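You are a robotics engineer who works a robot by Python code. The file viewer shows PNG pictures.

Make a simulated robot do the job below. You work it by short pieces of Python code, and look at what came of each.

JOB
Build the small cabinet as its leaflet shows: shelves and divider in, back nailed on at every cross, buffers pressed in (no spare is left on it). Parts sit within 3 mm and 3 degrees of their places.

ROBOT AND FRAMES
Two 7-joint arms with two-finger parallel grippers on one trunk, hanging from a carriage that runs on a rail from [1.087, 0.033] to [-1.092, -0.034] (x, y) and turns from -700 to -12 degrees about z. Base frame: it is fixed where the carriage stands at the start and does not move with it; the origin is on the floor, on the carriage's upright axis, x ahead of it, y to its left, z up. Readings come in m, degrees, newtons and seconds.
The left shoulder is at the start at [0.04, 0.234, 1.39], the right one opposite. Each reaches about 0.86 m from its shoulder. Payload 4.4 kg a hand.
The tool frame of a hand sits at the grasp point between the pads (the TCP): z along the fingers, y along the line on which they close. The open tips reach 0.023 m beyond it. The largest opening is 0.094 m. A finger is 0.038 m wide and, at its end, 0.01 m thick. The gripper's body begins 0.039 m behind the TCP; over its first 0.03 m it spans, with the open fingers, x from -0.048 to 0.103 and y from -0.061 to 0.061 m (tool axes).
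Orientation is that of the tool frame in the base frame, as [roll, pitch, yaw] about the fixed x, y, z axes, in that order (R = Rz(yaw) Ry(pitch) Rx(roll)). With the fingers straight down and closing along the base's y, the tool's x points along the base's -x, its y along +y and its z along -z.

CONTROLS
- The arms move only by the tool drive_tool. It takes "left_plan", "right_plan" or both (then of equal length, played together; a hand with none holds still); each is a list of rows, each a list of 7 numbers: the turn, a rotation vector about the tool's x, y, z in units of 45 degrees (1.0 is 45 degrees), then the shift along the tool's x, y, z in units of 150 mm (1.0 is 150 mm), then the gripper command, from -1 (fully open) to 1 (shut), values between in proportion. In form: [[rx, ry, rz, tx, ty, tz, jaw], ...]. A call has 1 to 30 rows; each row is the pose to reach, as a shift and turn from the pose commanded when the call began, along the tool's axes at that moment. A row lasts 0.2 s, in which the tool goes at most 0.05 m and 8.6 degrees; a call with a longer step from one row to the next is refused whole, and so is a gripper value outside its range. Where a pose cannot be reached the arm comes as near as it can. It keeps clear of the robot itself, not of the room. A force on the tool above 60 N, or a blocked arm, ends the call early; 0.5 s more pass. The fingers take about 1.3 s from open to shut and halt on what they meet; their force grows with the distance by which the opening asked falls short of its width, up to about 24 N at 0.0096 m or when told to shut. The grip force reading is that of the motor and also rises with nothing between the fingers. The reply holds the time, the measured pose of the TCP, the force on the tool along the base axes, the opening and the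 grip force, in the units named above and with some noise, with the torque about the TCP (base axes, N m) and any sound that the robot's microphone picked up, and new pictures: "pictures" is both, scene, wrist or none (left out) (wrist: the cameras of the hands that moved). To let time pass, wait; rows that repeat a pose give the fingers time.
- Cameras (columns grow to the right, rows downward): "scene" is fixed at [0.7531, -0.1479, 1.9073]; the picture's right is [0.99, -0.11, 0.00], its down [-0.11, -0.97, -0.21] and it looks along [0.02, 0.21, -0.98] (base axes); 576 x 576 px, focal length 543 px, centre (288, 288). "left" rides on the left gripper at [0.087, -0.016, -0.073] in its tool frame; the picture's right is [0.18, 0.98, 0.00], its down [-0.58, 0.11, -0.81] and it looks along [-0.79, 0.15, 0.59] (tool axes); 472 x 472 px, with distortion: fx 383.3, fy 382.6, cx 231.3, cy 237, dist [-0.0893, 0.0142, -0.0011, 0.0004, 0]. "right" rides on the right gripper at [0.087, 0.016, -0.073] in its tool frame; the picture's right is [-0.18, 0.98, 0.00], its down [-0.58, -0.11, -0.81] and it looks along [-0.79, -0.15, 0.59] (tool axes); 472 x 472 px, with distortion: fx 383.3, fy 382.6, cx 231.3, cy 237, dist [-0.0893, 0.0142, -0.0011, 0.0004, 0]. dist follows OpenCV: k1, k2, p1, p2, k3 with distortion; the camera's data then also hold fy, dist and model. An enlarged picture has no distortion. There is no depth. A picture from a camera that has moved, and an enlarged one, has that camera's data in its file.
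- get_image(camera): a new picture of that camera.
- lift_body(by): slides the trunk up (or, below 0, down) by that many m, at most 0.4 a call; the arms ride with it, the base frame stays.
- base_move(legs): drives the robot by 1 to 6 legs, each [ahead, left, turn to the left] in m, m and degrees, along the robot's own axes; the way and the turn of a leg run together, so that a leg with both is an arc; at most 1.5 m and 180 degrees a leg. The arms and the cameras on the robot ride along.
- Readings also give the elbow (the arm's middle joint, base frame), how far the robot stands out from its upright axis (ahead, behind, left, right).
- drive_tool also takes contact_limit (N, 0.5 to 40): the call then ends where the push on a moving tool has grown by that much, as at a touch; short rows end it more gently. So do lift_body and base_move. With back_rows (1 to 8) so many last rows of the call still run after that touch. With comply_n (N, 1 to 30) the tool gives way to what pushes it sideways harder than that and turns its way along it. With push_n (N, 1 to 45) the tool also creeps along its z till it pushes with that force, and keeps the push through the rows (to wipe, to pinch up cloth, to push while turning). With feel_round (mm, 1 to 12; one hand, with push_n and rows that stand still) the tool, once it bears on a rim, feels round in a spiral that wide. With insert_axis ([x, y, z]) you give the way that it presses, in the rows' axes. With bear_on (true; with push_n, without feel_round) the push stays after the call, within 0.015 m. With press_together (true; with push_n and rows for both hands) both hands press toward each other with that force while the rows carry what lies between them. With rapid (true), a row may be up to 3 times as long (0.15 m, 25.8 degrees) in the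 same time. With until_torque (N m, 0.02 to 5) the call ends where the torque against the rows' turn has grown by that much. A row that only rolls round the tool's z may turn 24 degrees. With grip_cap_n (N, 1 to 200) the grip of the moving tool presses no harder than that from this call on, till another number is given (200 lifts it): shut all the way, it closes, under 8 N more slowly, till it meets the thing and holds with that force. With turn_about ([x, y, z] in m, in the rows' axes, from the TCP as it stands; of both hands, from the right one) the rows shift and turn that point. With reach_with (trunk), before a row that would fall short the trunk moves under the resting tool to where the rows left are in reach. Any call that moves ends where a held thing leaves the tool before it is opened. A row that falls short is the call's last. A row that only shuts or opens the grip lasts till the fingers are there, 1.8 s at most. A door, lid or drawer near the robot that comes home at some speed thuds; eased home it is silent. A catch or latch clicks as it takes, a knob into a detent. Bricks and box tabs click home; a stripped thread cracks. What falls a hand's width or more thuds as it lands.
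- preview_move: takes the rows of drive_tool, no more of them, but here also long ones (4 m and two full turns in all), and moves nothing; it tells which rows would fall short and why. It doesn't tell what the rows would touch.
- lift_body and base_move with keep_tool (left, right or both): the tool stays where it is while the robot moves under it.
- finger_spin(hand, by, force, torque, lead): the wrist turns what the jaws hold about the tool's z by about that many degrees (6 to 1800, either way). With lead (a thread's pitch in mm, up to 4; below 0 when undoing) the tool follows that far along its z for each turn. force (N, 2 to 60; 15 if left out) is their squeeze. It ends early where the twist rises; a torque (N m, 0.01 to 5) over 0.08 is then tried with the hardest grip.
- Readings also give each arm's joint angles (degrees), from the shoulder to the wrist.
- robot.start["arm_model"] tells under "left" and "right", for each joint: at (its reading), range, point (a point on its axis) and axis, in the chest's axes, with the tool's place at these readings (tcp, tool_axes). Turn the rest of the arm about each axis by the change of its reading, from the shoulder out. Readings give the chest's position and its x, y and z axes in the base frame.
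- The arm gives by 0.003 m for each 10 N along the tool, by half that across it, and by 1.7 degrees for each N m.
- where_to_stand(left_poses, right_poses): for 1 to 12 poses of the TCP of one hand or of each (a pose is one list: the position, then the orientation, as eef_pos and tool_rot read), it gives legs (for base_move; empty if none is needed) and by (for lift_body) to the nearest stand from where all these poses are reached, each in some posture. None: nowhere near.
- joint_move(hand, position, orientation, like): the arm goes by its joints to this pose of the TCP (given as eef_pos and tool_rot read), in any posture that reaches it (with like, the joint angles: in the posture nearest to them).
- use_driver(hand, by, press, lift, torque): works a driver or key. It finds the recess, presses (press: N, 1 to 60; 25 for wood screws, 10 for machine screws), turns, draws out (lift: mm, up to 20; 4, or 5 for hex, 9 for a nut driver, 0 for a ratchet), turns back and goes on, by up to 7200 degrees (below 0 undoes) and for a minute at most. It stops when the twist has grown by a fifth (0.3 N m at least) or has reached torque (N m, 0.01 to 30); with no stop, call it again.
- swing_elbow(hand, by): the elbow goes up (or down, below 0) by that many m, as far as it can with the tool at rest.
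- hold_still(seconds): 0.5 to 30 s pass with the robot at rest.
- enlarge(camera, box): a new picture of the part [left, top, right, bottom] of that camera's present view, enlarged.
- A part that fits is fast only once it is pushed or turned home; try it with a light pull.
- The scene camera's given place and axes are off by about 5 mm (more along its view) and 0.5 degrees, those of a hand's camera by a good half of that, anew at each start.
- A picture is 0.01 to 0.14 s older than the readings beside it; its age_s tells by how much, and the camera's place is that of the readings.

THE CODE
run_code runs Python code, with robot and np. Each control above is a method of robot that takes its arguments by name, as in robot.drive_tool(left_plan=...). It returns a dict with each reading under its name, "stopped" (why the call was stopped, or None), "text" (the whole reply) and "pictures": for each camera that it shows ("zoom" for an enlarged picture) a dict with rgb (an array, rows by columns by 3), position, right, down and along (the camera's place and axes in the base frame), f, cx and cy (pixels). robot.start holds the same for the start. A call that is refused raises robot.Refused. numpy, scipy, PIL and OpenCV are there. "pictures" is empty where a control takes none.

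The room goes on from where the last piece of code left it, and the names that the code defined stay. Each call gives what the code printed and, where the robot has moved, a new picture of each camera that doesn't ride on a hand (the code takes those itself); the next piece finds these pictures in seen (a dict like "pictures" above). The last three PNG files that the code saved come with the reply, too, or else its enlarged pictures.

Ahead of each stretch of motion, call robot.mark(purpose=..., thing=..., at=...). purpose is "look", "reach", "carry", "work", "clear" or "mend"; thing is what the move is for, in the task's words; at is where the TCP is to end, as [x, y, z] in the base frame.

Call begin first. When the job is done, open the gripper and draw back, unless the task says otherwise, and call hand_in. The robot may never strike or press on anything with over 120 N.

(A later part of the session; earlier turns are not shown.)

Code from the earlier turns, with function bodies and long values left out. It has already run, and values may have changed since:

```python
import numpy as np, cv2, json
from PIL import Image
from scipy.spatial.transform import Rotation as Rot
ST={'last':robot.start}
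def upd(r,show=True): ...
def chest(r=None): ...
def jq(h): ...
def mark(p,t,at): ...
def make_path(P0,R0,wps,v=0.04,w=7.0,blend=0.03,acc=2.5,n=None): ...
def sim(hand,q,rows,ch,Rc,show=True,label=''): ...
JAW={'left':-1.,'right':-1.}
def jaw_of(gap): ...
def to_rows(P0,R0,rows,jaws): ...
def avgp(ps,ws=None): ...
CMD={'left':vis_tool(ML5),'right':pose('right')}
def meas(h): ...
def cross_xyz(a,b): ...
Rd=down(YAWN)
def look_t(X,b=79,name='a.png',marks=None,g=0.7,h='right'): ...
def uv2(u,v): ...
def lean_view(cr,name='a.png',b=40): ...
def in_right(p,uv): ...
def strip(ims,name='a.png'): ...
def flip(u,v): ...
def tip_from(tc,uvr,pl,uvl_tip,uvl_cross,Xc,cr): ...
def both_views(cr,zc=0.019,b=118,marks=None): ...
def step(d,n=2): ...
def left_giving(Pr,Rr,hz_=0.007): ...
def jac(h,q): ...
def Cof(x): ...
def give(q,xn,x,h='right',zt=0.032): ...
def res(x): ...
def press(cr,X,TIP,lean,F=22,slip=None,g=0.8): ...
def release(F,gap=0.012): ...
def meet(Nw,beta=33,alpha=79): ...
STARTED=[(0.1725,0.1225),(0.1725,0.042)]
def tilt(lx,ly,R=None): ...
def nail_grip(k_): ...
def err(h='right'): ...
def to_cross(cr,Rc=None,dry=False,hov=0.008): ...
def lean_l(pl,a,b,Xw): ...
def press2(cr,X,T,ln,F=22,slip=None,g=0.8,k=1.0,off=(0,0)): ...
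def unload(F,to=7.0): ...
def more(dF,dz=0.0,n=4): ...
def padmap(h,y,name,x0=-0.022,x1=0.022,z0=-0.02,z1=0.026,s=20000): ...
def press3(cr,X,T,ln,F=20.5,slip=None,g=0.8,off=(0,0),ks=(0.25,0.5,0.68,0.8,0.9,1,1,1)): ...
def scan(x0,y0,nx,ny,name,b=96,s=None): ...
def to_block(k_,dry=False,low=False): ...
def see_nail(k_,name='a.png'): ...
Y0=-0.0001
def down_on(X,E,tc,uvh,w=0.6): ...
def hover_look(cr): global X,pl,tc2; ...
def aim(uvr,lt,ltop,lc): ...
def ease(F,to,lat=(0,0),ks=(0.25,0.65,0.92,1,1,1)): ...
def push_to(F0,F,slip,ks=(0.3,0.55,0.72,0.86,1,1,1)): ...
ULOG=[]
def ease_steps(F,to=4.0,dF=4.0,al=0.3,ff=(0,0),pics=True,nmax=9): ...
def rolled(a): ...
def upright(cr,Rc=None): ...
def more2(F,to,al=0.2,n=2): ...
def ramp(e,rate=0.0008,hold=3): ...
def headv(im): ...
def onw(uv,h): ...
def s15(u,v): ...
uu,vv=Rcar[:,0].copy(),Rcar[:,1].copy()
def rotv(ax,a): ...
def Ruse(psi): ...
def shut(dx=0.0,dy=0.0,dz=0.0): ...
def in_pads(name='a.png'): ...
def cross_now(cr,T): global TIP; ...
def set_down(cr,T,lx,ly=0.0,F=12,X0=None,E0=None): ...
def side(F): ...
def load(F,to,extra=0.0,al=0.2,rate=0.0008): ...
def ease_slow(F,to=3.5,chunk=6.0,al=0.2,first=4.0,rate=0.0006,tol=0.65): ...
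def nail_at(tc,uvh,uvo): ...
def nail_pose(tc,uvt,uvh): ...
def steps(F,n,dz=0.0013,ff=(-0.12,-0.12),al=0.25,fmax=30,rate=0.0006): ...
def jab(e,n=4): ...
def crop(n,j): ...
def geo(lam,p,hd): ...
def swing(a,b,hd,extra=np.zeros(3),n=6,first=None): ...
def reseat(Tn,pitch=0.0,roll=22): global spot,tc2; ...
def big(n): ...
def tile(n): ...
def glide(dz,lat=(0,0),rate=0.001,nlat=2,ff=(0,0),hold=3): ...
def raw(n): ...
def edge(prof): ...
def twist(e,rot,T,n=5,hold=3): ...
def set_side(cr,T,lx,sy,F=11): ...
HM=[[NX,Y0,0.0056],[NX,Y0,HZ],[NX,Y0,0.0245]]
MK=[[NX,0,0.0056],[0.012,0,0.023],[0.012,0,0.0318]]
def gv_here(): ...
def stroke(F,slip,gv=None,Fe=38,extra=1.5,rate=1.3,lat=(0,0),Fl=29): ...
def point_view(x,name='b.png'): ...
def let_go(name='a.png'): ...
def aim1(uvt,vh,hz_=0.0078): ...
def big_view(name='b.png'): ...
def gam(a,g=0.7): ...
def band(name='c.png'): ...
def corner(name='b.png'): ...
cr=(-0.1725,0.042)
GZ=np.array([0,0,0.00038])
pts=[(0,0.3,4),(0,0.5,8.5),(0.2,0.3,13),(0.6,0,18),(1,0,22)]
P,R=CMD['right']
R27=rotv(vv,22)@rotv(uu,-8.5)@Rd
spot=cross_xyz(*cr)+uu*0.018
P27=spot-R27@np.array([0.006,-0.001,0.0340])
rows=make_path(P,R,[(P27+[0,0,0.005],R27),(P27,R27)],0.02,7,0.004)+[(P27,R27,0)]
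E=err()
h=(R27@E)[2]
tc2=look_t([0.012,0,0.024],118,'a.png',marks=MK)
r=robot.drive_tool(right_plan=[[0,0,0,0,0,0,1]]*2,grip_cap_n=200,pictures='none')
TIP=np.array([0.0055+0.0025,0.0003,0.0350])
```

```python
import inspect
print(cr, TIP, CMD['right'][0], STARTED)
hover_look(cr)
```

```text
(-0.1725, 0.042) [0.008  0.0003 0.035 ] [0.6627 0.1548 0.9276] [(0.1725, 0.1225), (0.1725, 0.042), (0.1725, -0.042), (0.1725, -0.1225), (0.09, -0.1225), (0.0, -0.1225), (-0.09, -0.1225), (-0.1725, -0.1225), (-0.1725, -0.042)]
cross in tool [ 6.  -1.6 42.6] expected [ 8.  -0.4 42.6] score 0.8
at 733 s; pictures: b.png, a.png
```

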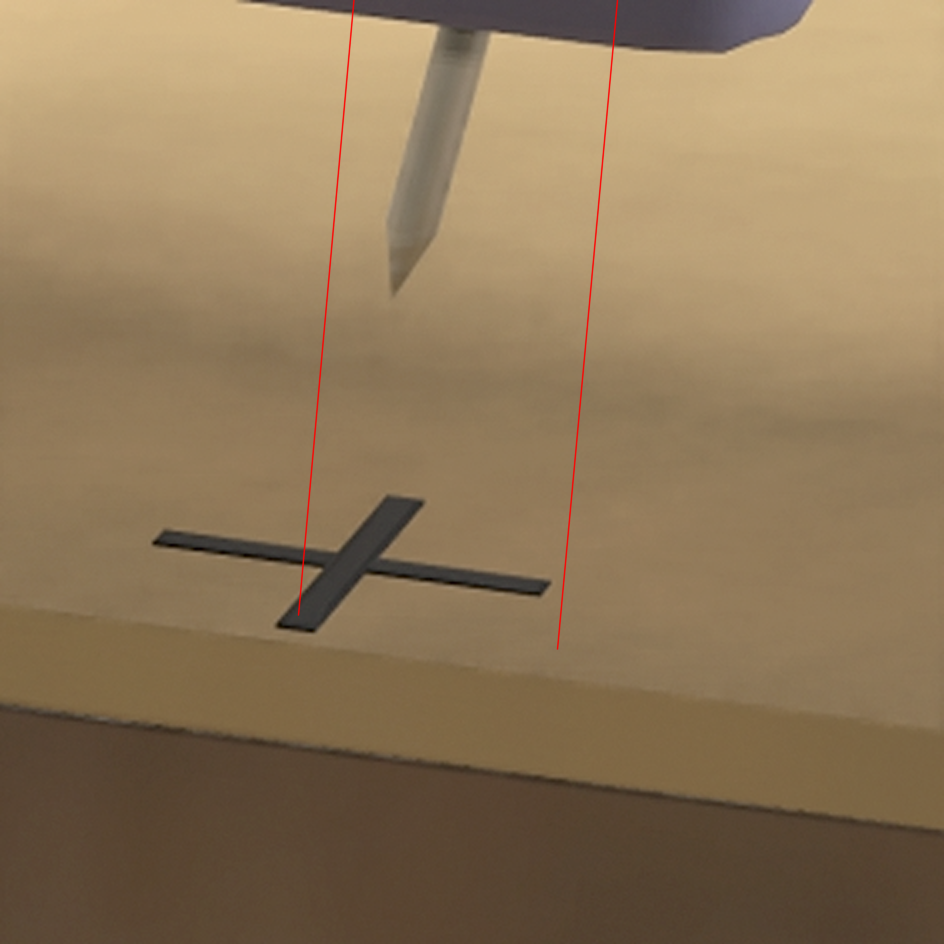

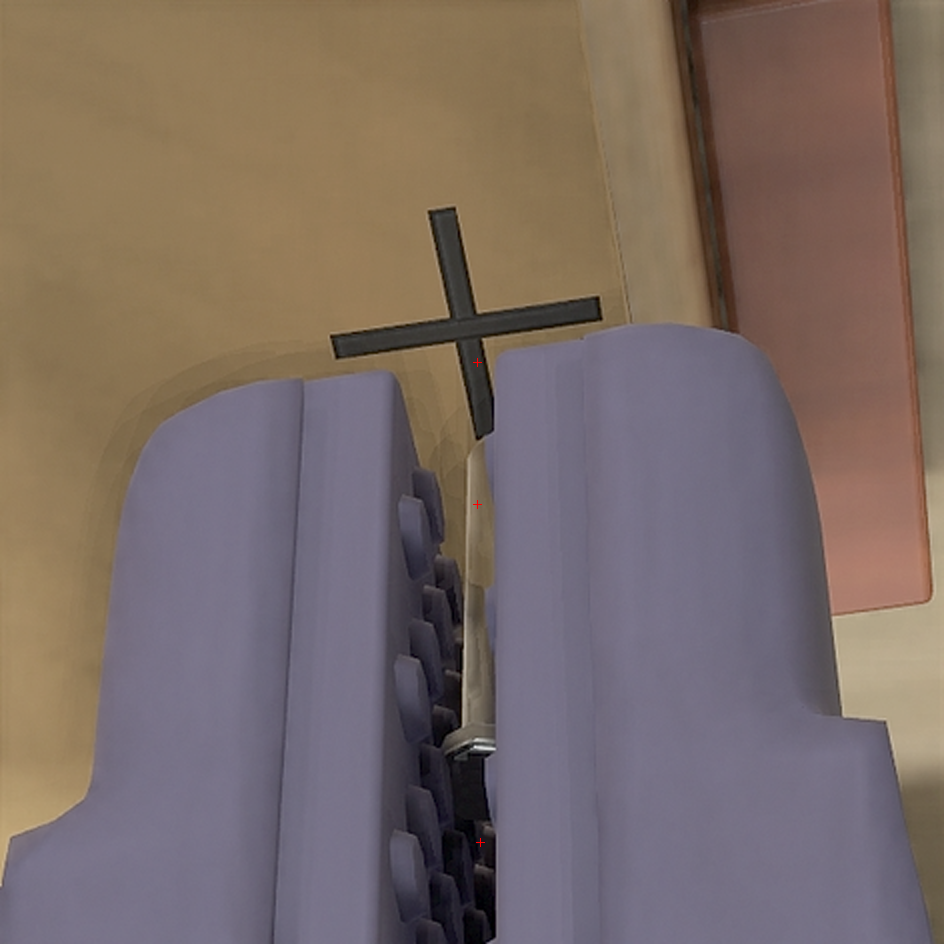

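```python
T_,lx=aim((486,431),(393,298),(465,32),(351,563))
GV=gv_here(); print(GV*1000,GZ*1000,Y0,MK,HM)
for x in ULOG[-10:]: print(x)
import linecache
ks=sorted([int(k[4:]) for k in linecache.cache if k.startswith('code') and k[4:].isdigit()])
print(ks[-3:])
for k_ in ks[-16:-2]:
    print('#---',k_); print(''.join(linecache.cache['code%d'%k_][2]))
```

```text
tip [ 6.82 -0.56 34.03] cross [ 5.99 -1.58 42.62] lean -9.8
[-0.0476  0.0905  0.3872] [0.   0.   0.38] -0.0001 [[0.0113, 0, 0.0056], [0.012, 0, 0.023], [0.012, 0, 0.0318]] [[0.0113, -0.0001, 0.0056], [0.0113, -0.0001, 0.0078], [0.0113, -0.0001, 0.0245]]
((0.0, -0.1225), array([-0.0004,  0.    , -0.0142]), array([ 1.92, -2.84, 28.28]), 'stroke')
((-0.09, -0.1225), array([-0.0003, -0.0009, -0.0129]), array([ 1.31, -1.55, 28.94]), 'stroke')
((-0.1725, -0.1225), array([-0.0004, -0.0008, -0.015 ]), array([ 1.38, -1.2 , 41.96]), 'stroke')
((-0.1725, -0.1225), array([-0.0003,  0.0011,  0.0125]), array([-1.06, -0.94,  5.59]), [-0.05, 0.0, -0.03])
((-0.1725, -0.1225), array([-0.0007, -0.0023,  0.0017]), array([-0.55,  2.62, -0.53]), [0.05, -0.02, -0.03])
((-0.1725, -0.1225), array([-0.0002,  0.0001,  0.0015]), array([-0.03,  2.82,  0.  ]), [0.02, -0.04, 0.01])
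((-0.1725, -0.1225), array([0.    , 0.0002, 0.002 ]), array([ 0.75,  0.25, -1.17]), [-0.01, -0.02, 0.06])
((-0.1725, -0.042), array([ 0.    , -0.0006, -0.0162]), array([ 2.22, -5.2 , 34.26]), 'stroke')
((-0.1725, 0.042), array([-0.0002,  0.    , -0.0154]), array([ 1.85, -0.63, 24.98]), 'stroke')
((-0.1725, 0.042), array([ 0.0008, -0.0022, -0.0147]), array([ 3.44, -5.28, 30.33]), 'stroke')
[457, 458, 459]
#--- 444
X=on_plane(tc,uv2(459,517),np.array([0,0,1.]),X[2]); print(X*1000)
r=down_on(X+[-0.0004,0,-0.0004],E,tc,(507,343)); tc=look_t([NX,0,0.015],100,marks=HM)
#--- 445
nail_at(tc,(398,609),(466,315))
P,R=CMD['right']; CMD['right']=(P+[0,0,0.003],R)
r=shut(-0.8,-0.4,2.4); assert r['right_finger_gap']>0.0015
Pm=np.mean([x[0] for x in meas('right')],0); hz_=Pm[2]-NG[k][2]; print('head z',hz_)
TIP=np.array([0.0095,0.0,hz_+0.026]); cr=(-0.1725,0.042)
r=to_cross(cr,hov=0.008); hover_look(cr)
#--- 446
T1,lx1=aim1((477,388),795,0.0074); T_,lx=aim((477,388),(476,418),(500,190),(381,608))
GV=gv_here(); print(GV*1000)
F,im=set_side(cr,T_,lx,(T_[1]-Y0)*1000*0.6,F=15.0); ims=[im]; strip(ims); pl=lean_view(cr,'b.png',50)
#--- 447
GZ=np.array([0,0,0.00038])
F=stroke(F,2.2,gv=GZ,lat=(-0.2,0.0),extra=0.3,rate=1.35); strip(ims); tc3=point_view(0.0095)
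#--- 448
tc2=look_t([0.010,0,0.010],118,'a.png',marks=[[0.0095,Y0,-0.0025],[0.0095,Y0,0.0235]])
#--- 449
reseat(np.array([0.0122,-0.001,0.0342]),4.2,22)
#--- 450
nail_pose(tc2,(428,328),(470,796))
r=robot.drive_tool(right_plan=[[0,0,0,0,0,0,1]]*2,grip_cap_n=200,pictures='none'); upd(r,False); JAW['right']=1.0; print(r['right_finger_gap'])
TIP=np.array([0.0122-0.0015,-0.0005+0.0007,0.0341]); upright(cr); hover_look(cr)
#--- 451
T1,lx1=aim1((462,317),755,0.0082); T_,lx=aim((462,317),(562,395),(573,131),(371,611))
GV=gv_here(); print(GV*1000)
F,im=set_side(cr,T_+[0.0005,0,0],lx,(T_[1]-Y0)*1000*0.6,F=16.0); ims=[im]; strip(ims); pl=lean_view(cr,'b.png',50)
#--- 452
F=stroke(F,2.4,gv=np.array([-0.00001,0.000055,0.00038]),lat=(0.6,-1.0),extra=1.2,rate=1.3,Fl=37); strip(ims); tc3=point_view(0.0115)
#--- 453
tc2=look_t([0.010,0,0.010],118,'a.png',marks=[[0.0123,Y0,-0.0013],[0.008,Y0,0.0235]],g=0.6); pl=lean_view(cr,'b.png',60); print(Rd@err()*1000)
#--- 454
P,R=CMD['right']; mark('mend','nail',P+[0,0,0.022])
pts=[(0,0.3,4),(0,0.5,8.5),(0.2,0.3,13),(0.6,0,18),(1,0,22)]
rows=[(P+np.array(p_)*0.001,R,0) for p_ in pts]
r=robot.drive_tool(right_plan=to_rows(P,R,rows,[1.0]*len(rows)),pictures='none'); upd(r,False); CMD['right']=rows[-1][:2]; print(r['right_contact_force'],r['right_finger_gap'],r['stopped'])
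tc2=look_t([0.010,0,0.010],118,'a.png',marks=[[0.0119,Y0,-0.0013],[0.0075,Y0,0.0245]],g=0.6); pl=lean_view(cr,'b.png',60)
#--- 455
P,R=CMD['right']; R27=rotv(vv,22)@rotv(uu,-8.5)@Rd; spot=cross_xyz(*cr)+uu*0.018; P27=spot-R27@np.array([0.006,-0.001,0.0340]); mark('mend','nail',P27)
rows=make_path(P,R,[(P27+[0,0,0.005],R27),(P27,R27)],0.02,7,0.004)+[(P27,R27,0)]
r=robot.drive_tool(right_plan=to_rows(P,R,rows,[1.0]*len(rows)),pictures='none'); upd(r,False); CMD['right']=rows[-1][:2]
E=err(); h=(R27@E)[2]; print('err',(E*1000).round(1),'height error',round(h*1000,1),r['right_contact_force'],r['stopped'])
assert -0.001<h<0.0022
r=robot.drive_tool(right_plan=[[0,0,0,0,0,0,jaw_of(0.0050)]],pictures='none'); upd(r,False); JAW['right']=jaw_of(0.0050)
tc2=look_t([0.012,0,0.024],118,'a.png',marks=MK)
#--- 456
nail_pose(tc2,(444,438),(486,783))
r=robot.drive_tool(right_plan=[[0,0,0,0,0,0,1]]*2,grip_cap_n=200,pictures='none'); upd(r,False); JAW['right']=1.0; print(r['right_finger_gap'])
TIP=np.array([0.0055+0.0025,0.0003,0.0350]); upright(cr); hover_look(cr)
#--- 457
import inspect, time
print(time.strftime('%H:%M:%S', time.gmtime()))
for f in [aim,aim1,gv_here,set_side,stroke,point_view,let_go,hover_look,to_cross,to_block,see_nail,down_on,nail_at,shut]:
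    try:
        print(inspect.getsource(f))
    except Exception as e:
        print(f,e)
at 733 s; pictures: none, as the robot has not moved
```

```python
F,im=set_side(cr,T_,lx*0.9,(T_[1]-Y0)*600,F=15.0); ims=[im]; strip(ims); pl=lean_view(cr,'b.png',50)
```

```text
near: cross-tip (world) [-0.2  1.2 -2.1] err [1.8 1.1 0.7] 0.33 [1.2, 0.4, -0.8]
down F [-0.4  -1.04 13.42] head 591 
at 736 s; pictures: scene, a.png, b.png
```

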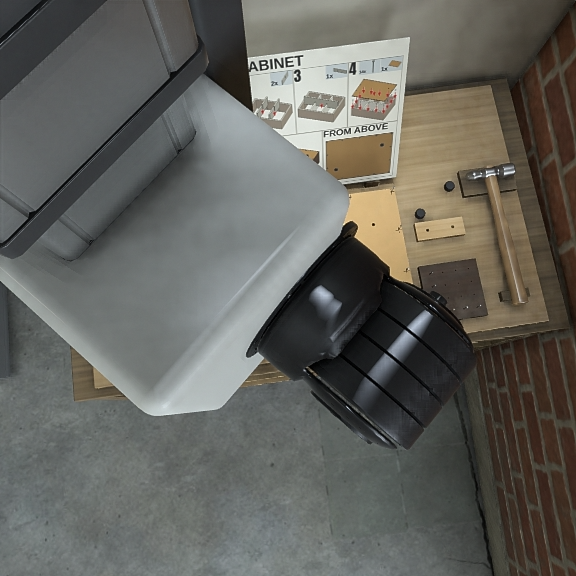

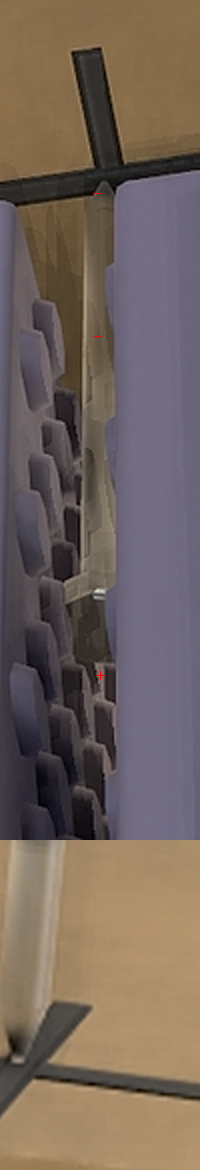

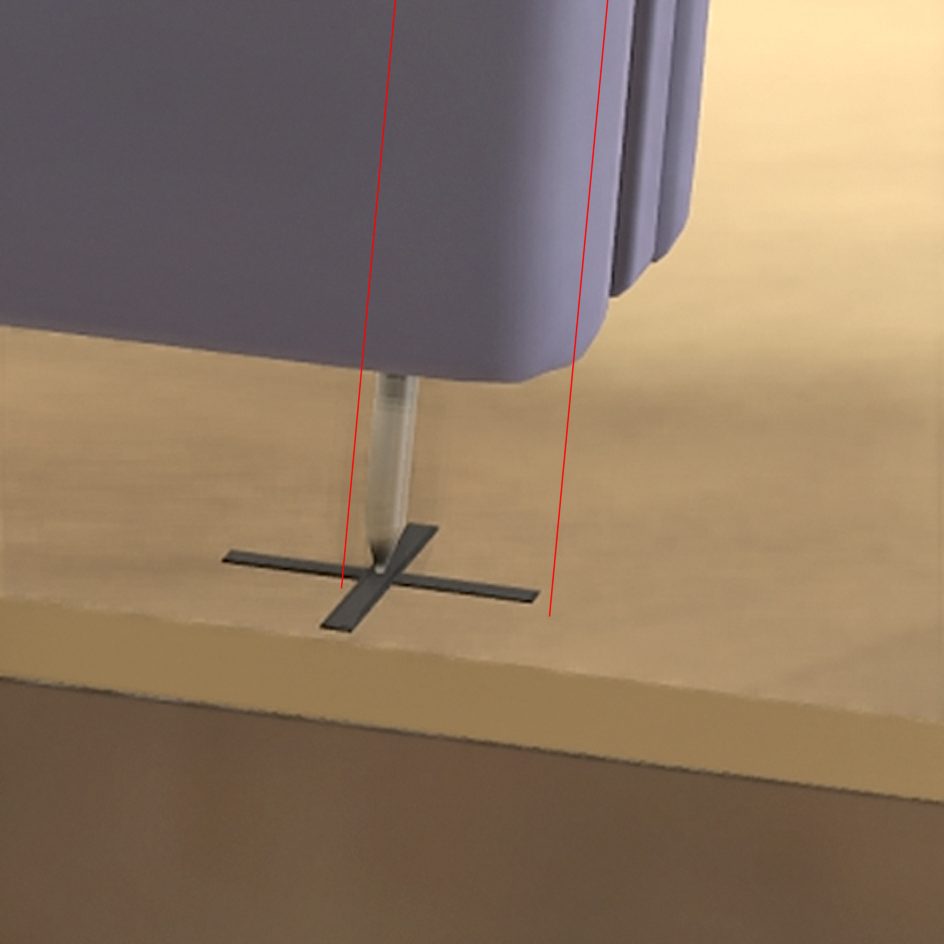

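```python
F=stroke(F,3.3,gv=GZ,lat=(0.0,-0.25),extra=0.6,rate=1.3); strip(ims); tc3=point_view(0.0106)
```

```text
stroke [  0.   -0.2 -15.8] F [-0.03  1.55 14.  ] z 0.9077 head 506 stopped in row 14 (right hand): the force on the tool passed its limit at 90 N (the readings are from after the stop); the commanded pose is now the measured one
at 739 s; hardest force stop 90 N; pictures: scene, a.png, b.png
```

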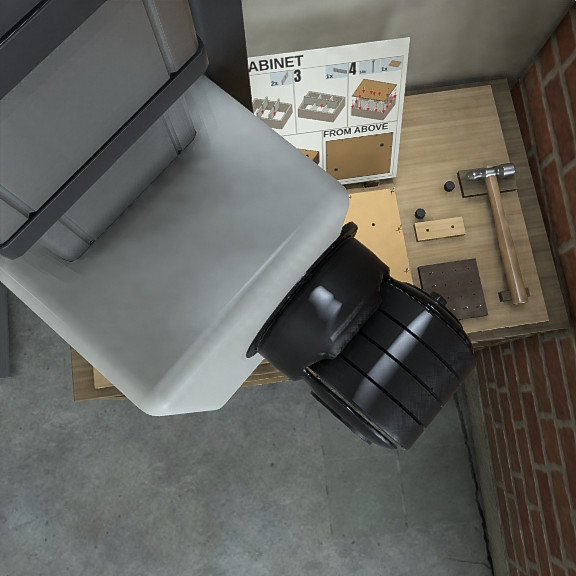

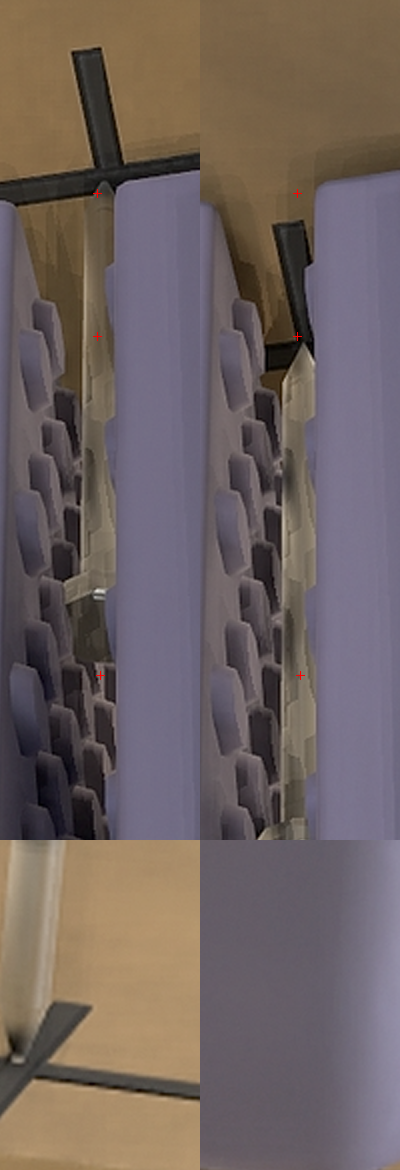

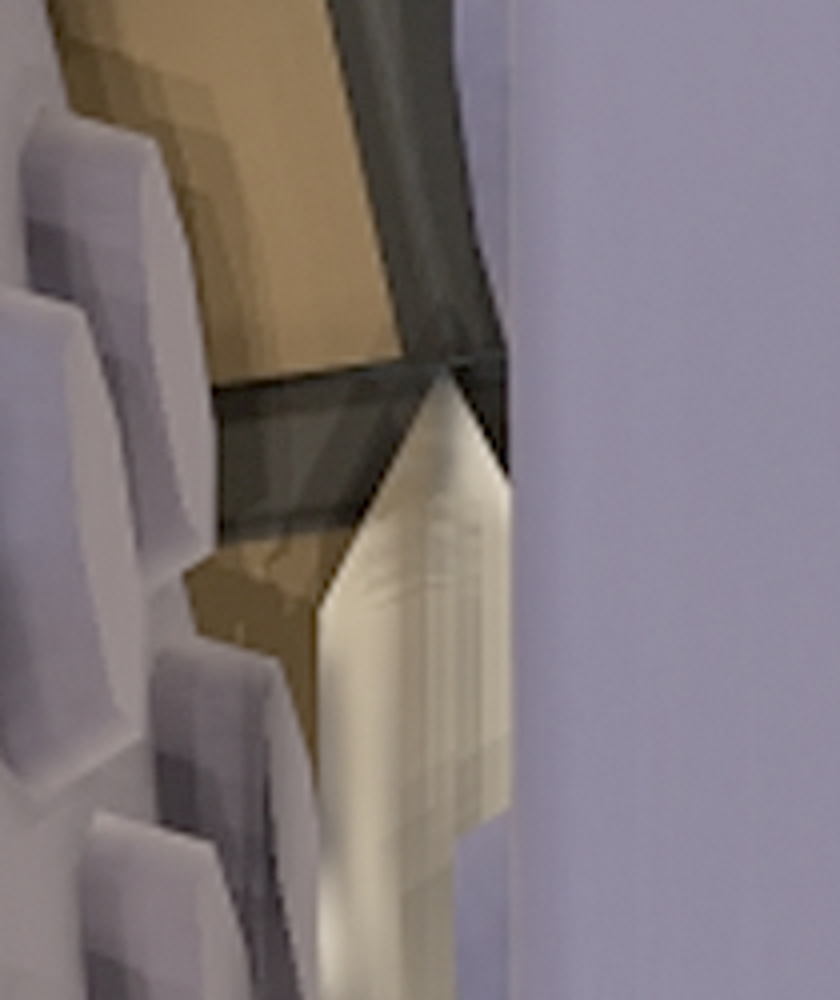

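```python
tc2=look_t([0.010,0,0.010],118,'a.png',marks=[[0.0106,Y0,-0.0025],[0.0106,Y0,0.0235]],g=0.6)
import re
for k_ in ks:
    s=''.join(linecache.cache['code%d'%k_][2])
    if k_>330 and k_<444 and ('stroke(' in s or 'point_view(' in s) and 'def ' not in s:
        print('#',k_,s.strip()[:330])
print([ (x[0],x[1].round(4),x[2]) for x in ULOG if x[3]=='stroke'])
print(np.mean([x[0] for x in meas('right')],0),CMD['right'][0])
```

```text
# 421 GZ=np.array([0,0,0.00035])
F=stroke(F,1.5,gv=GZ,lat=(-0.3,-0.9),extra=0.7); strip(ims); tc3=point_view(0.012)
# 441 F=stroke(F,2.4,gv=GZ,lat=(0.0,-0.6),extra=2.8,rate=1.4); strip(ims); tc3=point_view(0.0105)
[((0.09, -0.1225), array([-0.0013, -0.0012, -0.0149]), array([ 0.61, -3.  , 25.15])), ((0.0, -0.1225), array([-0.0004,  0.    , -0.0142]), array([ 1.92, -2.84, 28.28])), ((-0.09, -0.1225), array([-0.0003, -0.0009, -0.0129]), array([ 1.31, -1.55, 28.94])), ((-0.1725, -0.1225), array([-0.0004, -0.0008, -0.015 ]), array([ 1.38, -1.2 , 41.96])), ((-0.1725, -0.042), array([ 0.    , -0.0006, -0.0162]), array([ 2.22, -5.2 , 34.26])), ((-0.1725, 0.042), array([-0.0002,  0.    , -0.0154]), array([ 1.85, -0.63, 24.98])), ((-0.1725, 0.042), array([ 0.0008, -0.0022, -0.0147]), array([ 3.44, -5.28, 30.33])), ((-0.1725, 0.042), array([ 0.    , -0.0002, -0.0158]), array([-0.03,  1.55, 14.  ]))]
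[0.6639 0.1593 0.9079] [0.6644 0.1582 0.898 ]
at 739 s; pictures: a.png
```

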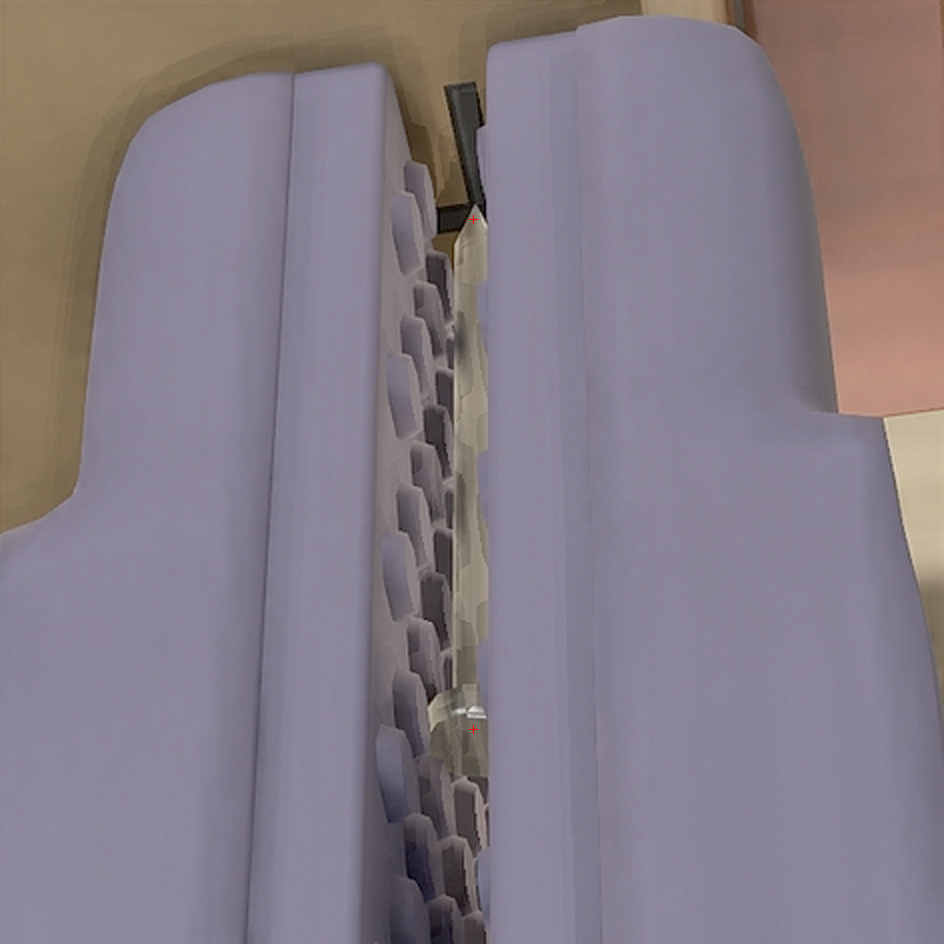

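```python
Pa,Ra=avgp(list(meas('right'))); print(Pa,(Rot.from_matrix(Rd.T@Ra).as_rotvec(degrees=True)).round(2) if 'Rot' in globals() else Rd.T@Ra)
CMD['right']=(Pa,Ra)
R27=rotv(vv,22)@rotv(uu,10)@Rd; spot=cross_xyz(*cr)+uu*0.018; P27=spot-R27@np.array([0.012,-0.001,0.0342])
rows=make_path(Pa+[0,0,0.004],Ra,[(Pa+[0,0.002,0.013],Ra),(P27+[0,0,0.005],R27),(P27,R27)],0.02,7,0.004)
sim('right',jq('right'),rows,*chest(),label='sim')
```

```text
[0.6639 0.1593 0.9079] [ 0.13  0.1  -0.04]
sim 7 rows q [  4.  16. -76. 100.  24. -67.  25.] elb [ 0.905 -0.158  1.123] err 0.0 0.0 margin 26.0 j 6 {'carcass': (0.044, 'body')}
at 739 s; pictures: none, as the robot has not moved
```

```python
reseat(np.array([0.012,-0.001,0.0340]),10,22)
```

```text
err [-1.6  0.6  1.6] height error -1.0 [-0.2, 0.4, 0.1] None
at 743 s; pictures: scene, a.png, b.png
```

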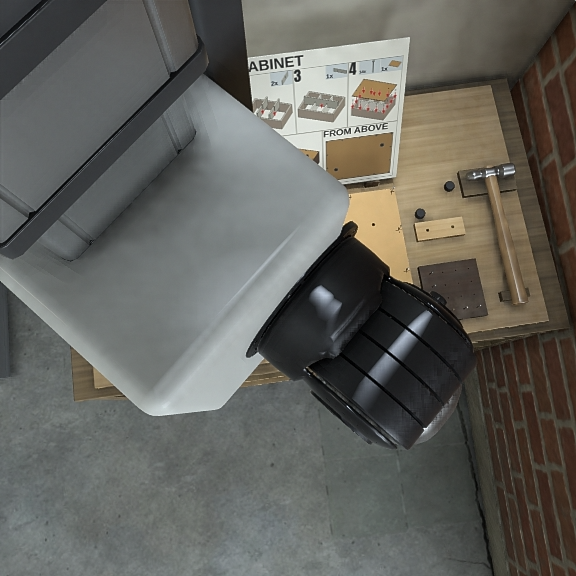

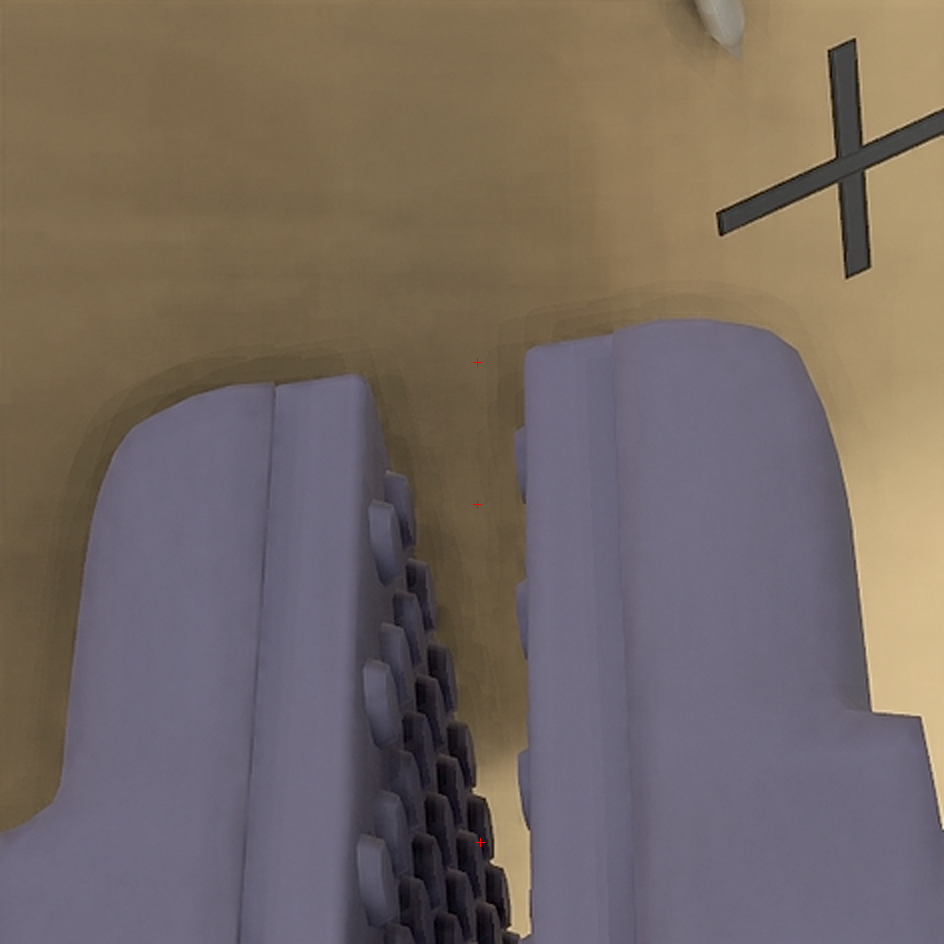

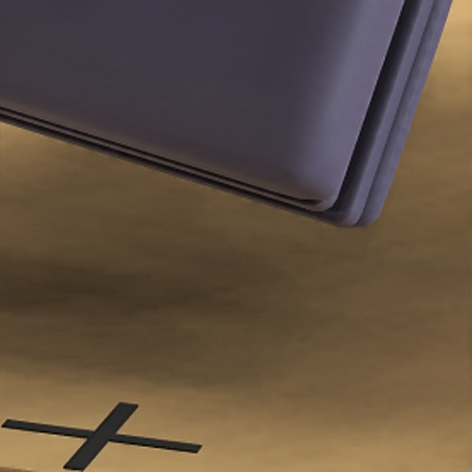

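```python
pr=robot.get_image(camera='right')['pictures']['right']; plf=robot.get_image(camera='left')['pictures']['left']
Image.fromarray(np.hstack([cv2.resize(pr['rgb'],None,fx=1.6,fy=1.6),cv2.resize(plf['rgb'][::-1,::-1],None,fx=1.6,fy=1.6)])).save('a.png')
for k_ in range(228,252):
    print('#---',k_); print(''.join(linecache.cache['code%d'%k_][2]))
```

```text
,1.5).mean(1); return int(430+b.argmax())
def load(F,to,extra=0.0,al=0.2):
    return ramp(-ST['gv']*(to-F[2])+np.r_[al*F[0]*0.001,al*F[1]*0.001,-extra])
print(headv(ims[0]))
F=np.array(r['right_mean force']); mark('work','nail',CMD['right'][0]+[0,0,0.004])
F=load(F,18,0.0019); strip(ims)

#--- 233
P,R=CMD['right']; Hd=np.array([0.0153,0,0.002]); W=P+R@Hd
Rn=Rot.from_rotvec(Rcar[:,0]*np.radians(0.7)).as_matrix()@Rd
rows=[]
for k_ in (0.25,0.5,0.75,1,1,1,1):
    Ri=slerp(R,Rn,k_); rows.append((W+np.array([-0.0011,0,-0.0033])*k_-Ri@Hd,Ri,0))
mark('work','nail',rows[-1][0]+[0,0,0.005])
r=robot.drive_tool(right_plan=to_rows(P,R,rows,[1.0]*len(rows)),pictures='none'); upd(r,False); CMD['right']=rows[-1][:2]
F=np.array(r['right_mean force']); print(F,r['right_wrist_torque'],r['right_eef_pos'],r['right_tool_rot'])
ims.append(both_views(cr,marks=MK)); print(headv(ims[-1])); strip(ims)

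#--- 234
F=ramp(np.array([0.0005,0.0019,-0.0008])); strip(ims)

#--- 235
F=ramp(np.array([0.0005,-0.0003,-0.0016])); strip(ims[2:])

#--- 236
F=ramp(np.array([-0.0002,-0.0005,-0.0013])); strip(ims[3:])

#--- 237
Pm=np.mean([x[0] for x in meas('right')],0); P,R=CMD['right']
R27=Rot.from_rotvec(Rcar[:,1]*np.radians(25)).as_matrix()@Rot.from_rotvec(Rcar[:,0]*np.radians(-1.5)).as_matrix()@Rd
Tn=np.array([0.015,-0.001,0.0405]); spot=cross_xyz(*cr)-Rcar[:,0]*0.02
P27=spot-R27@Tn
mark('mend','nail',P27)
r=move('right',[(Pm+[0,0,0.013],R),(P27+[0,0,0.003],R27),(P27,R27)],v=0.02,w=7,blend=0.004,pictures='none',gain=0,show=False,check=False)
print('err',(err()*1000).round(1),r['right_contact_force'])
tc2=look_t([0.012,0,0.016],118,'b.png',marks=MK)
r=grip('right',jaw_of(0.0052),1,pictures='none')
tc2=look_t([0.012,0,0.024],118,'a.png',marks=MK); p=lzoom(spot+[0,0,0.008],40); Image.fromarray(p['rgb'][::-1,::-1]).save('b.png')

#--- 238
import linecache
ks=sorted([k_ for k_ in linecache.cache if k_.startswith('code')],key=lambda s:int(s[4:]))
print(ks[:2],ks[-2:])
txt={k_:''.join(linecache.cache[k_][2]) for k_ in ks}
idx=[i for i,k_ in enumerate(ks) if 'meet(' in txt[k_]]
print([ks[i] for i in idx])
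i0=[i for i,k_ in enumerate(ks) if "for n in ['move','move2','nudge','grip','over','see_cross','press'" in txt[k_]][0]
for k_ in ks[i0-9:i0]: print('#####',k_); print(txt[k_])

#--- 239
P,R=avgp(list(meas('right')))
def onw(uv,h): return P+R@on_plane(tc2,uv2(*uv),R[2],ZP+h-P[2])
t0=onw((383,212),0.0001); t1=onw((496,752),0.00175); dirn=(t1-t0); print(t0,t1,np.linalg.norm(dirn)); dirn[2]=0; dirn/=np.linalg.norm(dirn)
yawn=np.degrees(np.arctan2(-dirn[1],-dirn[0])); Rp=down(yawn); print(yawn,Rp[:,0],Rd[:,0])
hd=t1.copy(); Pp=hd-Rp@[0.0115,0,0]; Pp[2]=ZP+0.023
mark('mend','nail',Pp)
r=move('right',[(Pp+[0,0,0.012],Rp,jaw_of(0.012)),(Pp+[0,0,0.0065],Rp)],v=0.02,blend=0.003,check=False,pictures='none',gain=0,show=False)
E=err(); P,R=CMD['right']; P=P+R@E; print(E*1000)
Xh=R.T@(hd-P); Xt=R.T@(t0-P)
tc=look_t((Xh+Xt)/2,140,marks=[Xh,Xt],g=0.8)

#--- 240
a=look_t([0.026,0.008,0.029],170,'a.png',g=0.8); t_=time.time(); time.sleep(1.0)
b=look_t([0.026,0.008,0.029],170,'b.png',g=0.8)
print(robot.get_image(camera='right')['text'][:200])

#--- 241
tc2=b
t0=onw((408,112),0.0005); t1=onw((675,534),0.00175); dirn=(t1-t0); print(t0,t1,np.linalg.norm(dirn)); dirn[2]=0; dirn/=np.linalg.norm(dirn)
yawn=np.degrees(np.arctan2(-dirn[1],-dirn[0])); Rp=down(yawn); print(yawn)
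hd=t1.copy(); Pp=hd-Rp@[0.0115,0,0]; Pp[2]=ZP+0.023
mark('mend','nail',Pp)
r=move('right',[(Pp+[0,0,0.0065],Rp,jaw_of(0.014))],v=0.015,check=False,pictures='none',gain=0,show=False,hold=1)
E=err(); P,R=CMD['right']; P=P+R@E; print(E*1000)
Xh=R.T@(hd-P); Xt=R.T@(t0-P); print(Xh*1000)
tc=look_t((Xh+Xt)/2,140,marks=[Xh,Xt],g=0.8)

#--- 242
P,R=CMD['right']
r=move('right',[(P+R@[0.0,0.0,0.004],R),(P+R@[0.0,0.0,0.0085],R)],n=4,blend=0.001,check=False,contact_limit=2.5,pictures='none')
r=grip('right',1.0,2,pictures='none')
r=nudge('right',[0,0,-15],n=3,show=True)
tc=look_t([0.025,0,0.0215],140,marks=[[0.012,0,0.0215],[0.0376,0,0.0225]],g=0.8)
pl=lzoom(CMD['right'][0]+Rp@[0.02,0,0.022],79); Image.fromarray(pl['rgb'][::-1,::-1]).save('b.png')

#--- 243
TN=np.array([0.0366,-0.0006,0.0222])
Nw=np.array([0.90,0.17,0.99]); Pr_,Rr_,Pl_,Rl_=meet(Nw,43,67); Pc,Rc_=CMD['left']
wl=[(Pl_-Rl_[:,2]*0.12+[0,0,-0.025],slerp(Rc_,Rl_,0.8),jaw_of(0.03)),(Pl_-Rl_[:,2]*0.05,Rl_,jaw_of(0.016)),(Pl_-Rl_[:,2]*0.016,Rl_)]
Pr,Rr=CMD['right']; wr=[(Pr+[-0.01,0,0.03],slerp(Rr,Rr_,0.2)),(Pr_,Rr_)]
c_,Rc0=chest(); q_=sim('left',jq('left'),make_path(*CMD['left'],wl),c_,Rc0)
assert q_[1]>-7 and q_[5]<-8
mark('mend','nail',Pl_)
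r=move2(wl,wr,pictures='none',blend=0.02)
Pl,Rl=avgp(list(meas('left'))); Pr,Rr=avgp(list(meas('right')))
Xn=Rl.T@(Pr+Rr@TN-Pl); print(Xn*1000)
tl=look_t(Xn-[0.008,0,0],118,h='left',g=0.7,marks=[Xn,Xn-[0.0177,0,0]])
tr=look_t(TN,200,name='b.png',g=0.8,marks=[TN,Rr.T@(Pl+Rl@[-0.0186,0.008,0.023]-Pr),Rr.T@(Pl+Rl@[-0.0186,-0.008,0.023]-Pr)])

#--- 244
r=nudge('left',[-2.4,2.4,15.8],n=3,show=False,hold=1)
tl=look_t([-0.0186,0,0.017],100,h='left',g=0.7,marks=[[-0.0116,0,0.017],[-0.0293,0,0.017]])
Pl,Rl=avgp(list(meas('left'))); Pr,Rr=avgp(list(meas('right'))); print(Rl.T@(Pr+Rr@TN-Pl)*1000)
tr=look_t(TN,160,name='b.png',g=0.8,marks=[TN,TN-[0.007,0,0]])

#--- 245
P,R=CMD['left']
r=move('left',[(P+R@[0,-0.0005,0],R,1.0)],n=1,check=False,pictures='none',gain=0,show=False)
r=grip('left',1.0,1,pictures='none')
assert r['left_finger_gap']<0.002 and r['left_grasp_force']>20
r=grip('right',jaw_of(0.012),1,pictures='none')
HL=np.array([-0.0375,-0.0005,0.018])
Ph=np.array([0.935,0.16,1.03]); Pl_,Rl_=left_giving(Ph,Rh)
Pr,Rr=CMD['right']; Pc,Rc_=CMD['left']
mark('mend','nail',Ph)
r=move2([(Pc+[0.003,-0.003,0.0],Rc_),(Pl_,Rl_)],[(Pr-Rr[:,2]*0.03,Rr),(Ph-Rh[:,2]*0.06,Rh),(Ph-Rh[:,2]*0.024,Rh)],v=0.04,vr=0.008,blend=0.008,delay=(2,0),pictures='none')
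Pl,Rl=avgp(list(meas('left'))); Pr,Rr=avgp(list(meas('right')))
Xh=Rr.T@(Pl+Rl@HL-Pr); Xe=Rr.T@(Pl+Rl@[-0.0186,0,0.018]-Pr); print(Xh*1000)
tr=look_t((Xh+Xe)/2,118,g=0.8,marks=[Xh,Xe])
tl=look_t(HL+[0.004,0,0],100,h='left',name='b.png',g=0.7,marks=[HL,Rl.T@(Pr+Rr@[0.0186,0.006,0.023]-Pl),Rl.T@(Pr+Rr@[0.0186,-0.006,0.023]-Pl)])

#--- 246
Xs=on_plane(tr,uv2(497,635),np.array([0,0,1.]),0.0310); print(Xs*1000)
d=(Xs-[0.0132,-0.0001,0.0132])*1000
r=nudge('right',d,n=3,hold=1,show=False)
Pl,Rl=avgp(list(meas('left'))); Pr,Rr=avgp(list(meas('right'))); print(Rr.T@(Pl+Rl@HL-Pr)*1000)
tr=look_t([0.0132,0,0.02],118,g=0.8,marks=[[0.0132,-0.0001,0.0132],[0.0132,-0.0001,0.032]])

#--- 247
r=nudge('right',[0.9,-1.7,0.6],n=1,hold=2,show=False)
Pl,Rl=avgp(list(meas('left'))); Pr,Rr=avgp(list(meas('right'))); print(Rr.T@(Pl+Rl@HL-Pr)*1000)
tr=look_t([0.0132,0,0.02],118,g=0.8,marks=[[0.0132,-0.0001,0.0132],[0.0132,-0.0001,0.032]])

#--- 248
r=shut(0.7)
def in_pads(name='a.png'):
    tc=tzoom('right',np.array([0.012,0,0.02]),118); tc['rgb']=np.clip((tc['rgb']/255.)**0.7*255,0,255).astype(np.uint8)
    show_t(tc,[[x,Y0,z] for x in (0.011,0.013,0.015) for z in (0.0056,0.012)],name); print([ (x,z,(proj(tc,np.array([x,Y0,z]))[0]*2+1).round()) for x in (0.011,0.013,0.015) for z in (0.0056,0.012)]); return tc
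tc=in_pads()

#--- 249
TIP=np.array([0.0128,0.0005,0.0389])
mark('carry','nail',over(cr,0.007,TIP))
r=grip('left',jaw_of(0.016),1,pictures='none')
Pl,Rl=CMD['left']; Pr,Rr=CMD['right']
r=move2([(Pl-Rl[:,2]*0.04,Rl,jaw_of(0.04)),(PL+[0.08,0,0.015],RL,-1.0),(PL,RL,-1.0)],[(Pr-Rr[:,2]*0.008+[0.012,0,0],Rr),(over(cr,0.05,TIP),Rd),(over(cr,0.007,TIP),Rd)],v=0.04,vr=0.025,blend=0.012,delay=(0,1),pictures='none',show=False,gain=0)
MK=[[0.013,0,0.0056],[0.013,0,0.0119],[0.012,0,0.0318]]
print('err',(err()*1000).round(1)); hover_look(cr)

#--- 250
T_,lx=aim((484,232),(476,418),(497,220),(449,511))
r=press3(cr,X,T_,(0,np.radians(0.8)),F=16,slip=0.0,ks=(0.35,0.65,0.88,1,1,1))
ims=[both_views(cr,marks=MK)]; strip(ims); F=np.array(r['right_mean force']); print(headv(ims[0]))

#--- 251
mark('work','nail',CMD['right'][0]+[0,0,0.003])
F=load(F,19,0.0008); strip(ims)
at 743 s; pictures: a.png
```

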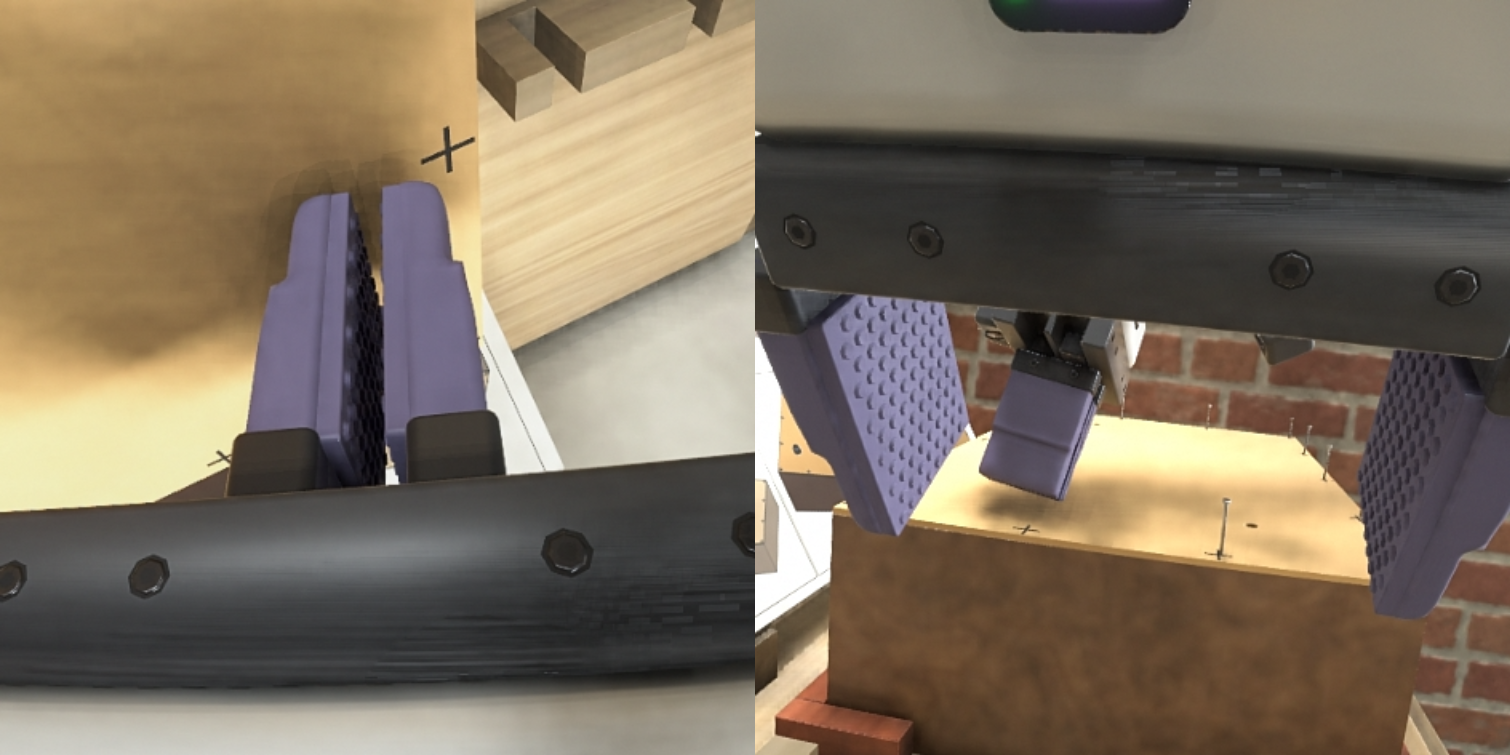

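```python
print(ST['last']['text'][-600:])
p1=robot.enlarge(camera='right',box=[270,0,472,202])['pictures']['zoom']; 
p2=robot.enlarge(camera='left',box=[0,0,472,150])['pictures']['zoom']
Image.fromarray(cv2.resize(p1['rgb'],None,fx=2,fy=2,interpolation=cv2.INTER_CUBIC)).save('a.png')
Image.fromarray(cv2.resize(p2['rgb'][::-1,::-1],None,fx=2,fy=2,interpolation=cv2.INTER_CUBIC)).save('b.png')
ps=robot.enlarge(camera='scene',box=[60,260,380,420])['pictures']['zoom']; Image.fromarray(cv2.resize(ps['rgb'],None,fx=2,fy=2,interpolation=cv2.INTER_CUBIC)).save('c.png')
```

```text
force: [-0.5, -0.1, 0.3]
right_mean force: [0.0, 0.13, 0.51]
right_wrist_torque: [0.02, -0.02, 0.01]
right_finger_gap: 0.0042
right_grasp_force: 0.2
right_joint angles: [3.8, 15.9, -75.3, 99.9, 23.8, -67.1, 23.9]
right_elbow: [0.9022, -0.1564, 1.1221]
right joints allow a turn about the tool's z of: [140.0, -280.0]
trunk travel left (down, up): [-0.627, 0.143]
robot x, y, heading: [0.6417, 0.0219, 42.7]
stands out: [0.276, 0.264, 0.526, 0.373]
chest position: [0.64, 0.0206, 1.4895]
chest axes: [[0.7335, 0.6797, 0.0], [-0.6797, 0.7335, 0.0], [0.0, 0.0, 1.0]]
stops so far: 1, the hardest at 90 N
at 743 s; pictures: a.png, b.png, c.png
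```

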